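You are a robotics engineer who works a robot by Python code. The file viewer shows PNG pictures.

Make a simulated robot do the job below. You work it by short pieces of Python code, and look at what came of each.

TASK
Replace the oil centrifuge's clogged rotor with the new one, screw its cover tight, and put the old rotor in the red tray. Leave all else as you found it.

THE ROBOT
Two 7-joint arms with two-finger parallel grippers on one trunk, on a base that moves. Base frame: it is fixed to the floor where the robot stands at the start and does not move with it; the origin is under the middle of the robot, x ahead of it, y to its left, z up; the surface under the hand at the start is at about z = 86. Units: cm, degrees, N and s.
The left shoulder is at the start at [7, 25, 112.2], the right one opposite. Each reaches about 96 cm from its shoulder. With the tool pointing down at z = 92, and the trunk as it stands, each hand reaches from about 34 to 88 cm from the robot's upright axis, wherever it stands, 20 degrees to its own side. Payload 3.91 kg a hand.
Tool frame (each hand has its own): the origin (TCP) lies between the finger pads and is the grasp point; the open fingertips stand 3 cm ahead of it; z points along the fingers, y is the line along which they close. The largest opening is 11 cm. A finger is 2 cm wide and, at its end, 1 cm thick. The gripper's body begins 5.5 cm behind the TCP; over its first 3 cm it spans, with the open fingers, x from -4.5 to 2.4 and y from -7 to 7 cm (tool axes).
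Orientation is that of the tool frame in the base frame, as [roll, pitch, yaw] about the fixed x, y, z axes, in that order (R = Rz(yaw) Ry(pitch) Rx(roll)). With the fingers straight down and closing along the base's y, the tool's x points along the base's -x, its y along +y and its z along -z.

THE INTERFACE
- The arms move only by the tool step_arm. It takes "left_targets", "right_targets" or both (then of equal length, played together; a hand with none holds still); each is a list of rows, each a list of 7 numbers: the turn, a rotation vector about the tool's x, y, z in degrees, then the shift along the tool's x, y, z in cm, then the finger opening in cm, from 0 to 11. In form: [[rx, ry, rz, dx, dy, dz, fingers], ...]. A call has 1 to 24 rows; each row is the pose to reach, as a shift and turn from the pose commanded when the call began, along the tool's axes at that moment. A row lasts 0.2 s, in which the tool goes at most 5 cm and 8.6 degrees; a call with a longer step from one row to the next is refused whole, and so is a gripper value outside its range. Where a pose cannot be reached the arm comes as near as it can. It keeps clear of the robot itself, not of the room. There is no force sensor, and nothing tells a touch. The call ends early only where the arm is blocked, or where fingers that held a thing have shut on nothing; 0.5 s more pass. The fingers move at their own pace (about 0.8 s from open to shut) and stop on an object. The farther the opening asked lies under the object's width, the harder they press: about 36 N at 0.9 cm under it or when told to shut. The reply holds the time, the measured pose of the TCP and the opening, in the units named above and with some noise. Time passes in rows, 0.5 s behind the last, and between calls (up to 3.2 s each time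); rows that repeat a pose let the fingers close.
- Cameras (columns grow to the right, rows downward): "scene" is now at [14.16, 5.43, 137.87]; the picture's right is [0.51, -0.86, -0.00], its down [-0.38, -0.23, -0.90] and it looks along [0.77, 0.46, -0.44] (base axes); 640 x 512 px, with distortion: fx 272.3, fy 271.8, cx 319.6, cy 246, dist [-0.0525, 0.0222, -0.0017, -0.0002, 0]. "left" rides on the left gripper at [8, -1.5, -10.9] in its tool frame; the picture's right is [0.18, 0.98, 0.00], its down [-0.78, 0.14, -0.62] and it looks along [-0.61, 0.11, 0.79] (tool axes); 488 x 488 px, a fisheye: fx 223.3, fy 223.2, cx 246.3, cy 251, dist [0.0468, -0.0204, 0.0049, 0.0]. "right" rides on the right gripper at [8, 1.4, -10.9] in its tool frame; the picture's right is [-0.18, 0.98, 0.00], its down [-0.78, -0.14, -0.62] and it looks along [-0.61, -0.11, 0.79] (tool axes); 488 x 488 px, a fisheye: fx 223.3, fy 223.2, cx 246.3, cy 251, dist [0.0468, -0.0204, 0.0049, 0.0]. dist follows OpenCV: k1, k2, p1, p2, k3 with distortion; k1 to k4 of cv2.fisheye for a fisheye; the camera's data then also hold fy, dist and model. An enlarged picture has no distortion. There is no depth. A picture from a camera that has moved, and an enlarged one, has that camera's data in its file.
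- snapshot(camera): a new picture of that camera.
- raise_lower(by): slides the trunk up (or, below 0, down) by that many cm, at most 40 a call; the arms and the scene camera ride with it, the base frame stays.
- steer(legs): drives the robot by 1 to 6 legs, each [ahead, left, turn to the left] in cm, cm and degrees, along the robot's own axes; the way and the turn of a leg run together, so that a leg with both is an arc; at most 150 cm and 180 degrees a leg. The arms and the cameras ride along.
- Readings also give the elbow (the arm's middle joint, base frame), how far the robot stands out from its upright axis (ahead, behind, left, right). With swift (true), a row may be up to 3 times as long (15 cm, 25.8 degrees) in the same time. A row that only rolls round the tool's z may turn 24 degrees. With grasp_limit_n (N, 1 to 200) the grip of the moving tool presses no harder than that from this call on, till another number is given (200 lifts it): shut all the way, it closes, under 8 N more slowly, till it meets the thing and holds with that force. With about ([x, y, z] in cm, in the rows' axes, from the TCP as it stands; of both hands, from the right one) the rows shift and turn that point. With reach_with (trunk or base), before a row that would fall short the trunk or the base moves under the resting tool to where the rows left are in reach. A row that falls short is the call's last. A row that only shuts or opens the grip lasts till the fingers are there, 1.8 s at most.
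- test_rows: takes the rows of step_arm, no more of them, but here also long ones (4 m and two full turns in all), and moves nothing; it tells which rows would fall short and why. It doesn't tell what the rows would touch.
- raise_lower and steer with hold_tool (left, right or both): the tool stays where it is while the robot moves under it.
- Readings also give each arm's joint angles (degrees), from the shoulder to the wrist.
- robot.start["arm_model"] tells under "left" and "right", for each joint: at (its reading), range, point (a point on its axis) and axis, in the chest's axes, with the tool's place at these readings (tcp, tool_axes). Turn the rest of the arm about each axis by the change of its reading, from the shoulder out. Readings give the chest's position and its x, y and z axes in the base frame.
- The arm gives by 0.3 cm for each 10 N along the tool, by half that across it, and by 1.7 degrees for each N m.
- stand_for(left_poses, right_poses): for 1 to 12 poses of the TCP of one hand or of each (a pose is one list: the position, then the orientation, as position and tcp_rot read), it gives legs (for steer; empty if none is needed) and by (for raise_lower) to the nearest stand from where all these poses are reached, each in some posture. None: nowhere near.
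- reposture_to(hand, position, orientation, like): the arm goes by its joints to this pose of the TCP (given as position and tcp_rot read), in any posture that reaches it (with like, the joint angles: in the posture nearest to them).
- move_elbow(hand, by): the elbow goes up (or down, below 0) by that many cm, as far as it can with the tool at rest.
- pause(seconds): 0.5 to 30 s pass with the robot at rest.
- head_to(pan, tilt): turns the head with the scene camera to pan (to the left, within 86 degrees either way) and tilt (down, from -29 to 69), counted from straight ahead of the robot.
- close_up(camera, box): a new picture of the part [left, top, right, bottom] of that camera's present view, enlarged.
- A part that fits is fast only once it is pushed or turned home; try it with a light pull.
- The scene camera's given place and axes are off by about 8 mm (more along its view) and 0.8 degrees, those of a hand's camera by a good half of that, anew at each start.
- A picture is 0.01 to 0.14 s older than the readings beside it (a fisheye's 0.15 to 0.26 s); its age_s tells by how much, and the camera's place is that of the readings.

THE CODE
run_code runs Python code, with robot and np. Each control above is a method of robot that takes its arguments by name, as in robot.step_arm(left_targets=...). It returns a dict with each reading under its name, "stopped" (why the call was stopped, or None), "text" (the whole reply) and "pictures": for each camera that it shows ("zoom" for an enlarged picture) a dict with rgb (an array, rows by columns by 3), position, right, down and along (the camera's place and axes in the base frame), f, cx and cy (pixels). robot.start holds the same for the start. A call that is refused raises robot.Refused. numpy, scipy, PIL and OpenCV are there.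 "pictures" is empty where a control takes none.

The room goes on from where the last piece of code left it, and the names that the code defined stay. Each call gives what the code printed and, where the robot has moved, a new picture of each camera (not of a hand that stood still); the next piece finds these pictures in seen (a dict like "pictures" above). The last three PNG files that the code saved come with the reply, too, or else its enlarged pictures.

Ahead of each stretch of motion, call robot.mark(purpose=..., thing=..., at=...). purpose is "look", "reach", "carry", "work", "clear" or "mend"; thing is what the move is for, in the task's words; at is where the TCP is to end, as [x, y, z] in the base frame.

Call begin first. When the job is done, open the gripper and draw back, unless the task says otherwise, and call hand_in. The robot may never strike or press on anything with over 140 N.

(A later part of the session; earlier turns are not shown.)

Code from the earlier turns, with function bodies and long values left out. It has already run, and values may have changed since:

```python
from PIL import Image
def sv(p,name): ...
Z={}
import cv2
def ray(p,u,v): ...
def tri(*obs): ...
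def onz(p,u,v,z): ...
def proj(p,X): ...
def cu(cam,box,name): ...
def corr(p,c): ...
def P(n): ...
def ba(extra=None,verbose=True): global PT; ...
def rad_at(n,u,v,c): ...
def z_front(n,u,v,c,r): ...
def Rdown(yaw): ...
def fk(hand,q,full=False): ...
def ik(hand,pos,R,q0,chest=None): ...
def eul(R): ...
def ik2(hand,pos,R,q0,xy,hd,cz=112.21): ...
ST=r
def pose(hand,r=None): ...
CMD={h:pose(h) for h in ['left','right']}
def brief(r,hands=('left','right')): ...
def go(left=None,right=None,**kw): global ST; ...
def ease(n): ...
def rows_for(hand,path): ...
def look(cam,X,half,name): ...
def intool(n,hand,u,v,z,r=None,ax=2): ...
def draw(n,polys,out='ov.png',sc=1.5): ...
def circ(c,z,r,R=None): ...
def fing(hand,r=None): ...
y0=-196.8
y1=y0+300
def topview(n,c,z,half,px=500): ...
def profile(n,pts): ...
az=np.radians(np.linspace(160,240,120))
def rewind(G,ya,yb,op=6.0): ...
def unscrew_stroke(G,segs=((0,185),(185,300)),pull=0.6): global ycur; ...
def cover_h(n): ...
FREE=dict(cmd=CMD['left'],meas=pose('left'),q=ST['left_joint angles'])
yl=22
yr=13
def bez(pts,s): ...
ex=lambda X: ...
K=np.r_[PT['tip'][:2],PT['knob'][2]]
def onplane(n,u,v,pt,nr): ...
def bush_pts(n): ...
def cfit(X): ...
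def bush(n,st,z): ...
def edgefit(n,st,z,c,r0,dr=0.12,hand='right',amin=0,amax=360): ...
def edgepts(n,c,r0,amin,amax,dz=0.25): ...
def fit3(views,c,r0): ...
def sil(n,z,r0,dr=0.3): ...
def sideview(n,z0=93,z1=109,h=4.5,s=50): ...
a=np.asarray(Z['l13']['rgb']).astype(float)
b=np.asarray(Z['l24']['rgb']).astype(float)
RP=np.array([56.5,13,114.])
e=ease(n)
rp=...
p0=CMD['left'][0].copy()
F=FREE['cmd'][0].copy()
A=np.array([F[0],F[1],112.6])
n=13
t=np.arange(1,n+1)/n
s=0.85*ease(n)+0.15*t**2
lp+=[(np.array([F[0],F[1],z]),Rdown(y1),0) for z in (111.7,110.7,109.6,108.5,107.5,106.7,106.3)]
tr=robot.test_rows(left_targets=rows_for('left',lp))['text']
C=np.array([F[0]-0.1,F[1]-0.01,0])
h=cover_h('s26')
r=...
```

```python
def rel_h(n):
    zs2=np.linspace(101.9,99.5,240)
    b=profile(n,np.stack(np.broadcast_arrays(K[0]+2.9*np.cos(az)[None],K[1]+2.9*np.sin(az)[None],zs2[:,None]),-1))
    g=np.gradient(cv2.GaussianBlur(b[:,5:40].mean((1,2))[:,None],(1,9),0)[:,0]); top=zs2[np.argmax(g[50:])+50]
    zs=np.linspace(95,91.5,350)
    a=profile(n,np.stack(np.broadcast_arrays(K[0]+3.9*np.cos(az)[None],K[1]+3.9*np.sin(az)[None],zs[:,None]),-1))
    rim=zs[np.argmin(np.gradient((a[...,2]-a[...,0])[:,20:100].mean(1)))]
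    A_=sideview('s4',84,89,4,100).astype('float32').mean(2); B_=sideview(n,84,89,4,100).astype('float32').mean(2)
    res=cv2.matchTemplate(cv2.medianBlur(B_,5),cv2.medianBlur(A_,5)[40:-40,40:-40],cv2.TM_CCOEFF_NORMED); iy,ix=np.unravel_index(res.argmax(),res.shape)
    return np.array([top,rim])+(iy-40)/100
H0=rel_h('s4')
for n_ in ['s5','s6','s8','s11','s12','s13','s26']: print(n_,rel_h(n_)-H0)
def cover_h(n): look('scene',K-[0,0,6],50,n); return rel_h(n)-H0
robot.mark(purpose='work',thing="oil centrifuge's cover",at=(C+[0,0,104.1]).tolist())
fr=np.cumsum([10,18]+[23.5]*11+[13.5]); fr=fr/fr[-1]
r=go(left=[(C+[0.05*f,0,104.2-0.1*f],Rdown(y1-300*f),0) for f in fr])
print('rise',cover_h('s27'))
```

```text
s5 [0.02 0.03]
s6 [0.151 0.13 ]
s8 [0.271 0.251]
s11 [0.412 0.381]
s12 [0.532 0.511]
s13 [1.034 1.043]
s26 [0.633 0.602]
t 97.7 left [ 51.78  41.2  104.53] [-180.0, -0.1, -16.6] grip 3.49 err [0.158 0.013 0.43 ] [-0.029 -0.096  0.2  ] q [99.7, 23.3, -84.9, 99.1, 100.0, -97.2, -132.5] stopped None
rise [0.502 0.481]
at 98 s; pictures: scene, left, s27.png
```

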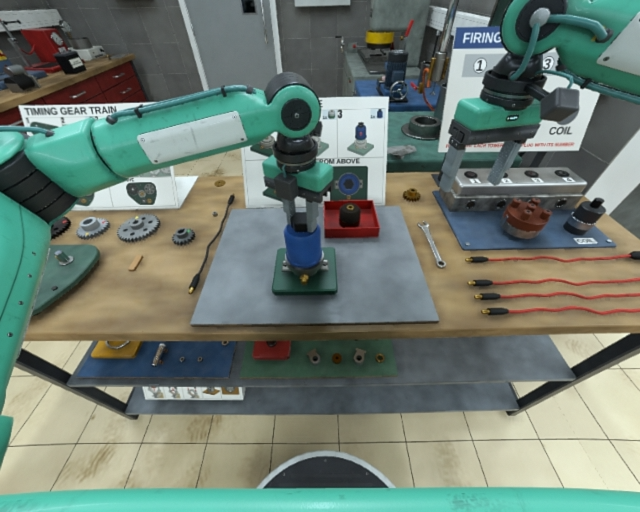

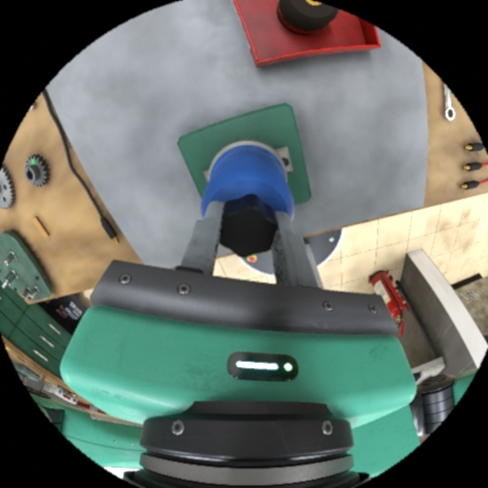

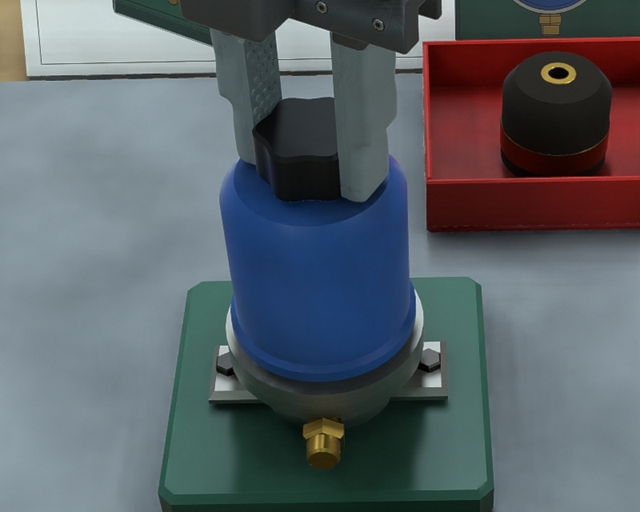

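```python
C=np.array([51.63,41.2,0]); rise=0.48
for k in range(3):
    Gk=C+[0,0,104.0+rise]
    robot.mark(purpose='reach',thing="oil centrifuge's cover",at=Gk.tolist())
    pth=rewind(Gk,y0,y1)
    if np.linalg.norm(CMD['left'][0]-Gk)<0.01: pth=pth[1:]
    r=go(left=pth)
    if r['stopped'] or not 3.3<r['left_grip_width']<3.7: print('check grip'); break
    robot.mark(purpose='work',thing="oil centrifuge's cover",at=(Gk-[0,0,0.125]).tolist())
    r=go(left=[(Gk-[0,0,0.125*f],Rdown(y1-300*f),0) for f in fr])
    h=cover_h('s28');print('rise',h); rise-=0.125
    if r['stopped'] or abs(h[1]-rise)>0.06: break
```

```text
t 102.0 left [ 51.7   41.13 104.63] [179.9, -0.3, -76.8] grip 3.49 err [ 0.07 -0.07  0.15] [-0.315  0.029 -0.   ] q [119.6, 20.9, -109.7, 99.1, 116.3, -78.2, 161.1] stopped None
t 105.2 left [ 51.78  41.09 104.42] [180.0, -0.1, -16.7] grip 3.49 err [ 0.15  -0.11   0.065] [-0.029 -0.096  0.1  ] q [99.2, 23.3, -84.3, 99.2, 99.6, -97.6, -132.5] stopped None
rise [0.391 0.361]
t 109.6 left [ 51.71  41.12 104.38] [-180.0, -0.2, -76.9] grip 3.49 err [ 0.08  -0.08   0.025] [-0.195 -0.046 -0.1  ] q [119.2, 21.0, -109.5, 99.1, 115.9, -78.3, 161.3] stopped None
t 112.8 left [ 51.74  41.12 104.25] [-180.0, -0.1, -17.1] grip 3.49 err [ 0.11 -0.08  0.02] [-0.029 -0.096 -0.3  ] q [99.1, 23.3, -84.4, 99.3, 99.5, -97.5, -132.8] stopped None
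rise [0.271 0.231]
t 117.4 left [ 51.58  41.16 104.29] [180.0, -0.5, -76.8] grip 3.49 err [-0.05 -0.04  0.06] [-0.487 -0.114  0.   ] q [118.6, 21.4, -108.8, 99.3, 115.3, -78.6, 161.5] stopped None
t 120.6 left [ 51.75  41.2  104.2 ] [-180.0, -0.3, -17.0] grip 3.49 err [0.12  0.    0.095] [-0.087 -0.287 -0.2  ] q [98.7, 23.3, -83.9, 99.5, 99.0, -97.7, -132.5] stopped None
rise [0.14 0.11]
at 121 s; pictures: scene, s28.png
```

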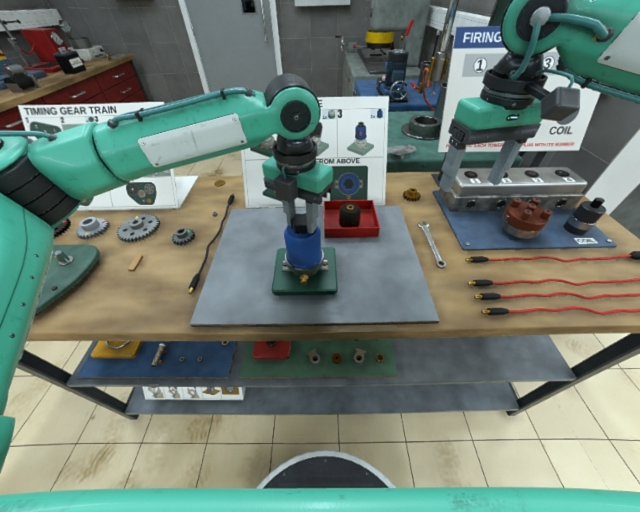

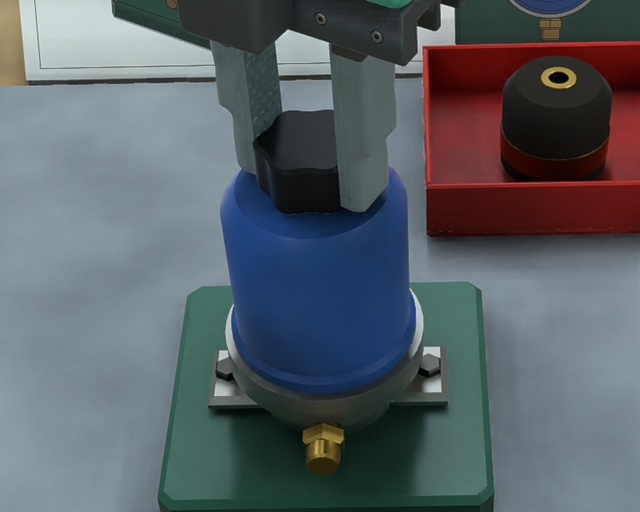

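```python
Gk=C+[0,0,104.1]
robot.mark(purpose='reach',thing="oil centrifuge's cover",at=Gk.tolist())
r=go(left=rewind(CMD['left'][0].copy(),y0,y1)[1:])
def lag(): return np.degrees((pose('left')[1]*CMD['left'][1].inv()).as_rotvec())[2]
if not r['stopped'] and 3.3<r['left_grip_width']<3.7:
    GF=C+[0,0,104.0]
    robot.mark(purpose='work',thing="oil centrifuge's cover",at=GF.tolist())
    an=np.cumsum([10,18]+[23.5]*7+[16,11,8.5])
    r=go(left=[(Gk-[0,0,0.1*a_/an[-1]],Rdown(y1-a_),0) for a_ in an]); ang=an[-1]
    while not r['stopped'] and lag()<0.9 and r['left_grip_width']<3.56 and ang<290:
        r=go(left=[(GF,Rdown(y1-ang-d),0) for d in (5,10,15)]); ang+=15
    print('ang',ang,'lag',lag(),'rise',cover_h('s29')); cu('left',[175,130,320,275],'l29')
```

```text
t 124.7 left [ 51.63  41.17 104.14] [-180.0, -0.5, -77.0] grip 3.49 err [ 0.    -0.03   0.035] [-0.487 -0.113 -0.2  ] q [117.8, 21.6, -108.2, 99.6, 114.5, -78.8, 161.9] stopped None
t 127.5 left [ 51.82  41.22 103.88] [180.0, -0.2, 55.6] grip 3.49 err [ 0.19  0.02 -0.12] [ 0.165 -0.114  0.4  ] q [101.9, 23.5, -88.4, 99.5, 101.4, -94.5, -60.7] stopped None
t 128.4 left [ 51.83  41.2  103.88] [-180.0, -0.3, 41.6] grip 3.5 err [ 0.2   0.   -0.12] [ 0.196 -0.227  1.4  ] q [100.9, 23.4, -87.1, 99.4, 100.6, -95.5, -74.5] stopped None
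ang 243.0 lag 1.3999968014519837 rise [0.05 0.02]
at 128 s; pictures: scene, left, s29.png, l29.png
```

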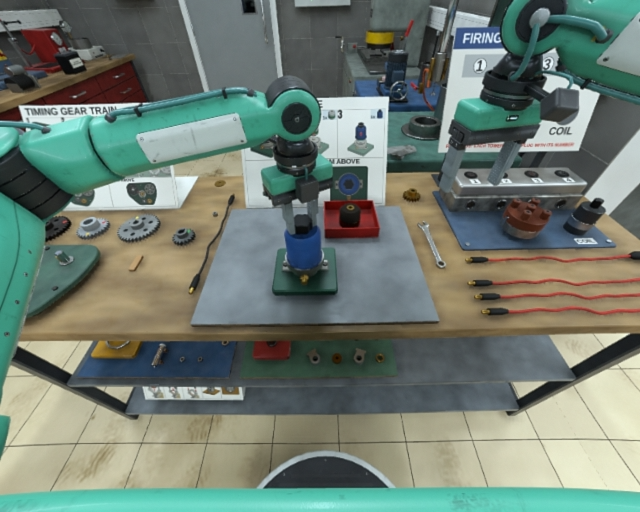

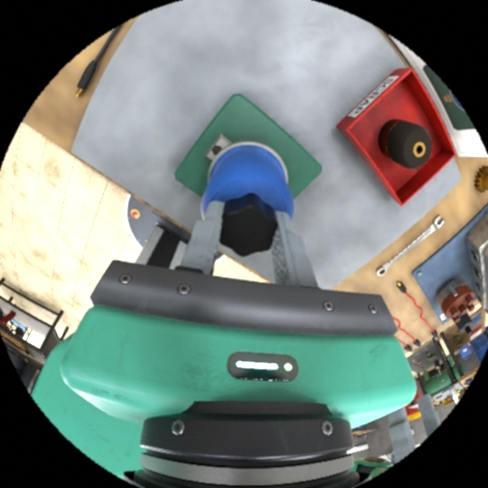

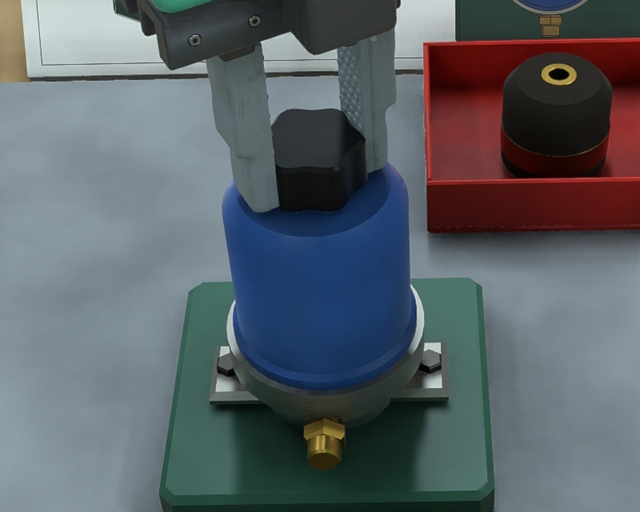

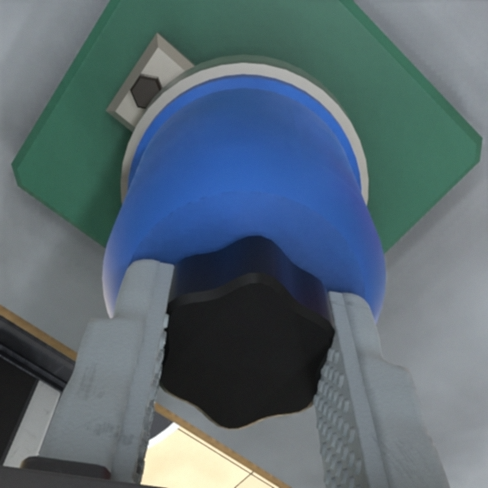

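```python
r=go(left=[(GF,Rdown(y1-ang-d),0) for d in (2,4,6)]); ang+=6
print('ang',ang,'lag',lag(),'rise',cover_h('s30')); cu('left',[175,130,320,275],'l30')
im=np.concatenate([topview(n_,K,102.55,3,400) for n_ in ('s2_k','s29','s30')],1).astype(float); Image.fromarray((255*(im/255)**0.6).astype('uint8')).save('tv.png')
```

```text
t 129.2 left [ 51.72  41.28 104.08] [180.0, -0.1, 36.2] grip 3.71 err [0.09 0.08 0.08] [ 0.058 -0.082  2.   ] q [101.3, 23.4, -87.4, 99.2, 101.0, -95.2, -80.2] stopped None
ang 249.0 lag 1.9999994922836726 rise [ 0.04 -0.  ]
at 129 s; pictures: scene, left, s30.png, l30.png, tv.png
```

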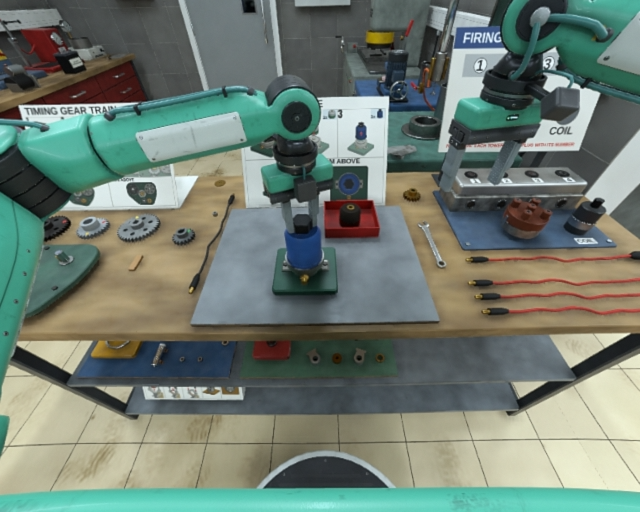

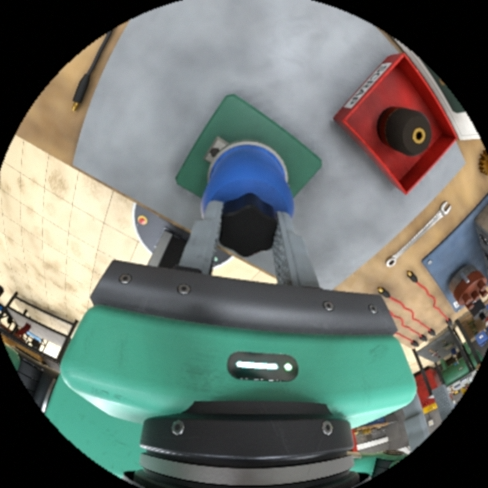

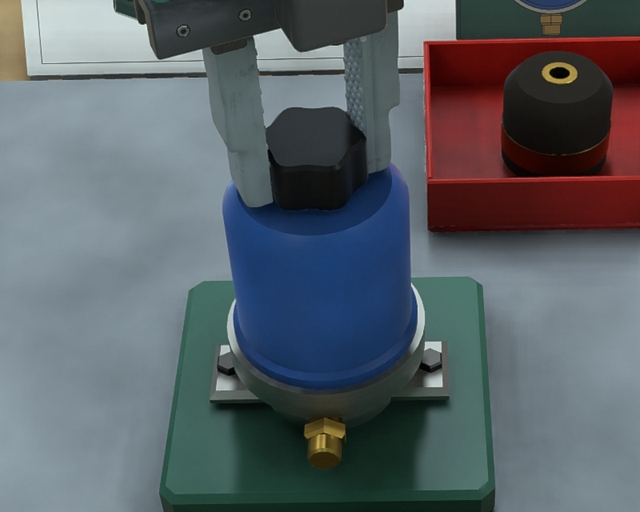

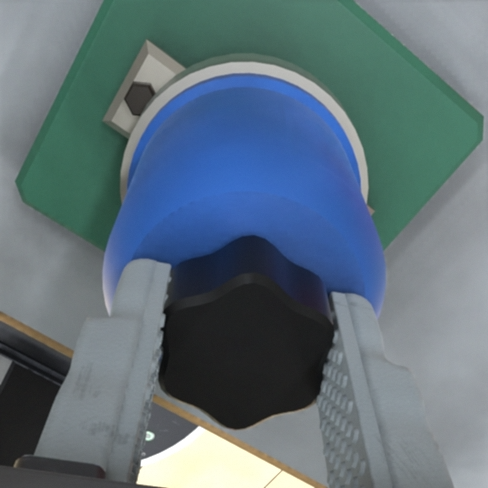

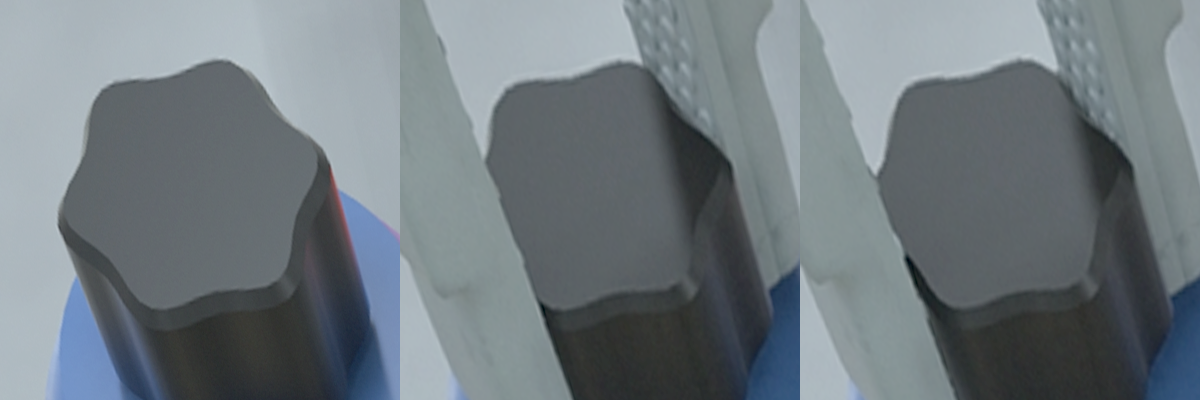

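```python
p0=CMD['left'][0].copy(); R0=CMD['left'][1]; E=np.array([46.5,54,117.])
robot.mark(purpose='clear',thing="oil centrifuge's cover",at=E.tolist())
r=go(left=[(p0,R0,8)]+[(bez([p0,p0+[0,0,7],p0+[0,0,12],E],e_),R0,8) for e_ in ease(10)])
cu('scene',[255,190,400,306],'fin'); print(cover_h('s31')); print(r['text'])
```

```text
t 132.0 left [ 46.54  54.09 116.88] [179.8, 0.0, 34.1] grip 8.01 err [ 0.04  0.09 -0.12] [-0.166 -0.112 -0.1  ] q [116.5, 40.1, -88.0, 102.2, 114.2, -103.6, -93.2] stopped None
[0.984 0.01 ]
time_s: 132.0
left_position: [46.54, 54.09, 116.88]
left_tcp_rot: [179.8, 0.0, 34.1]
left_grip_width: 8.01
left_joint angles: [116.5, 40.1, -88.0, 102.2, 114.2, -103.6, -93.2]
left_elbow: [23.04, 81.01, 126.71]
right_position: [56.66, 13.06, 113.83]
right_tcp_rot: [179.6, 0.0, -155.1]
right_grip_width: 8.16
right_joint angles: [116.2, 49.6, -92.2, 104.5, -68.8, 102.4, -135.3]
right_elbow: [41.98, -20.49, 124.09]
left joints allow a turn about the tool's z of: [80.0, -290.0]
trunk travel left (down, up): [-55.7, 38.3]
robot x, y, heading: [-0.9, 25.43, 12.7]
stands out: [62.2, 29.0, 56.3, 61.5]
chest position: [-0.35, 25.63, 112.05]
chest axes: [[0.9754, 0.2205, -0.004], [-0.2205, 0.9754, 0.0002], [0.0039, 0.0007, 1.0]]
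head pan, tilt: [0.1, 44.0]
at 132 s; pictures: scene, left, fin.png, s31.png
```

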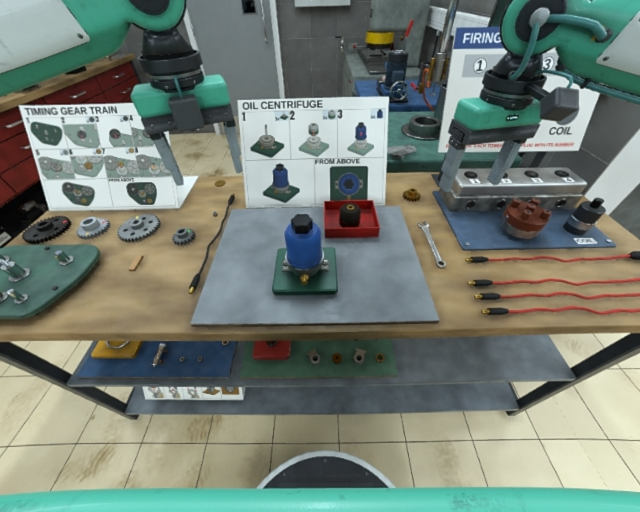

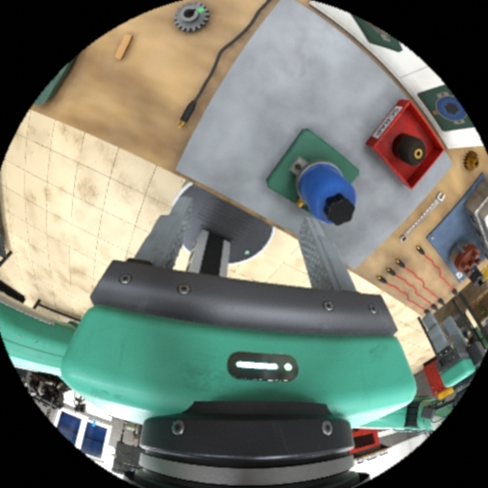

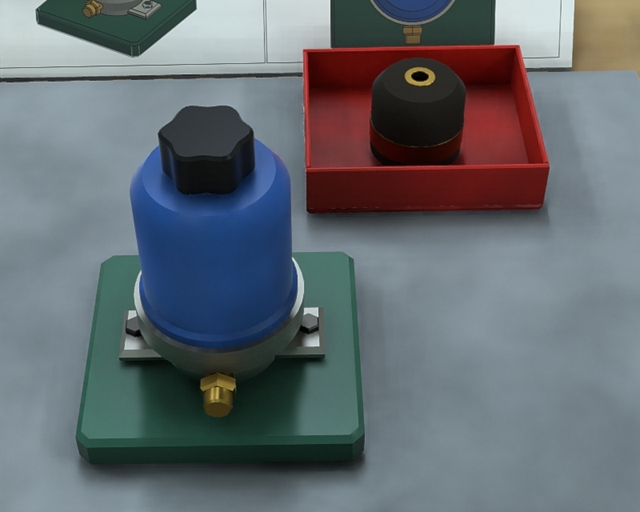

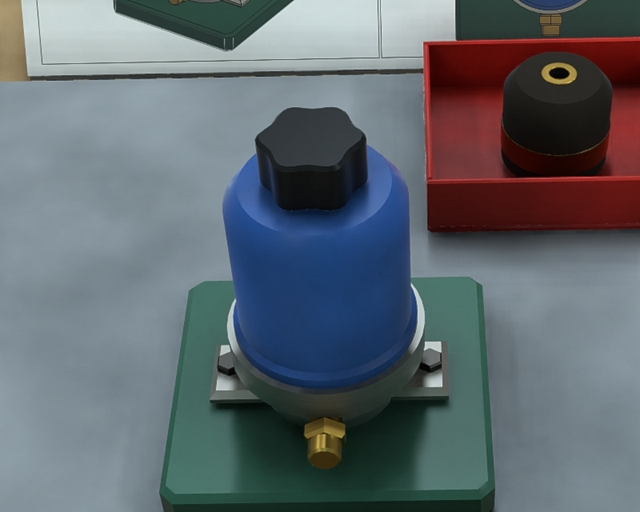

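Request:
hand_in()

```text
Handed in.
```

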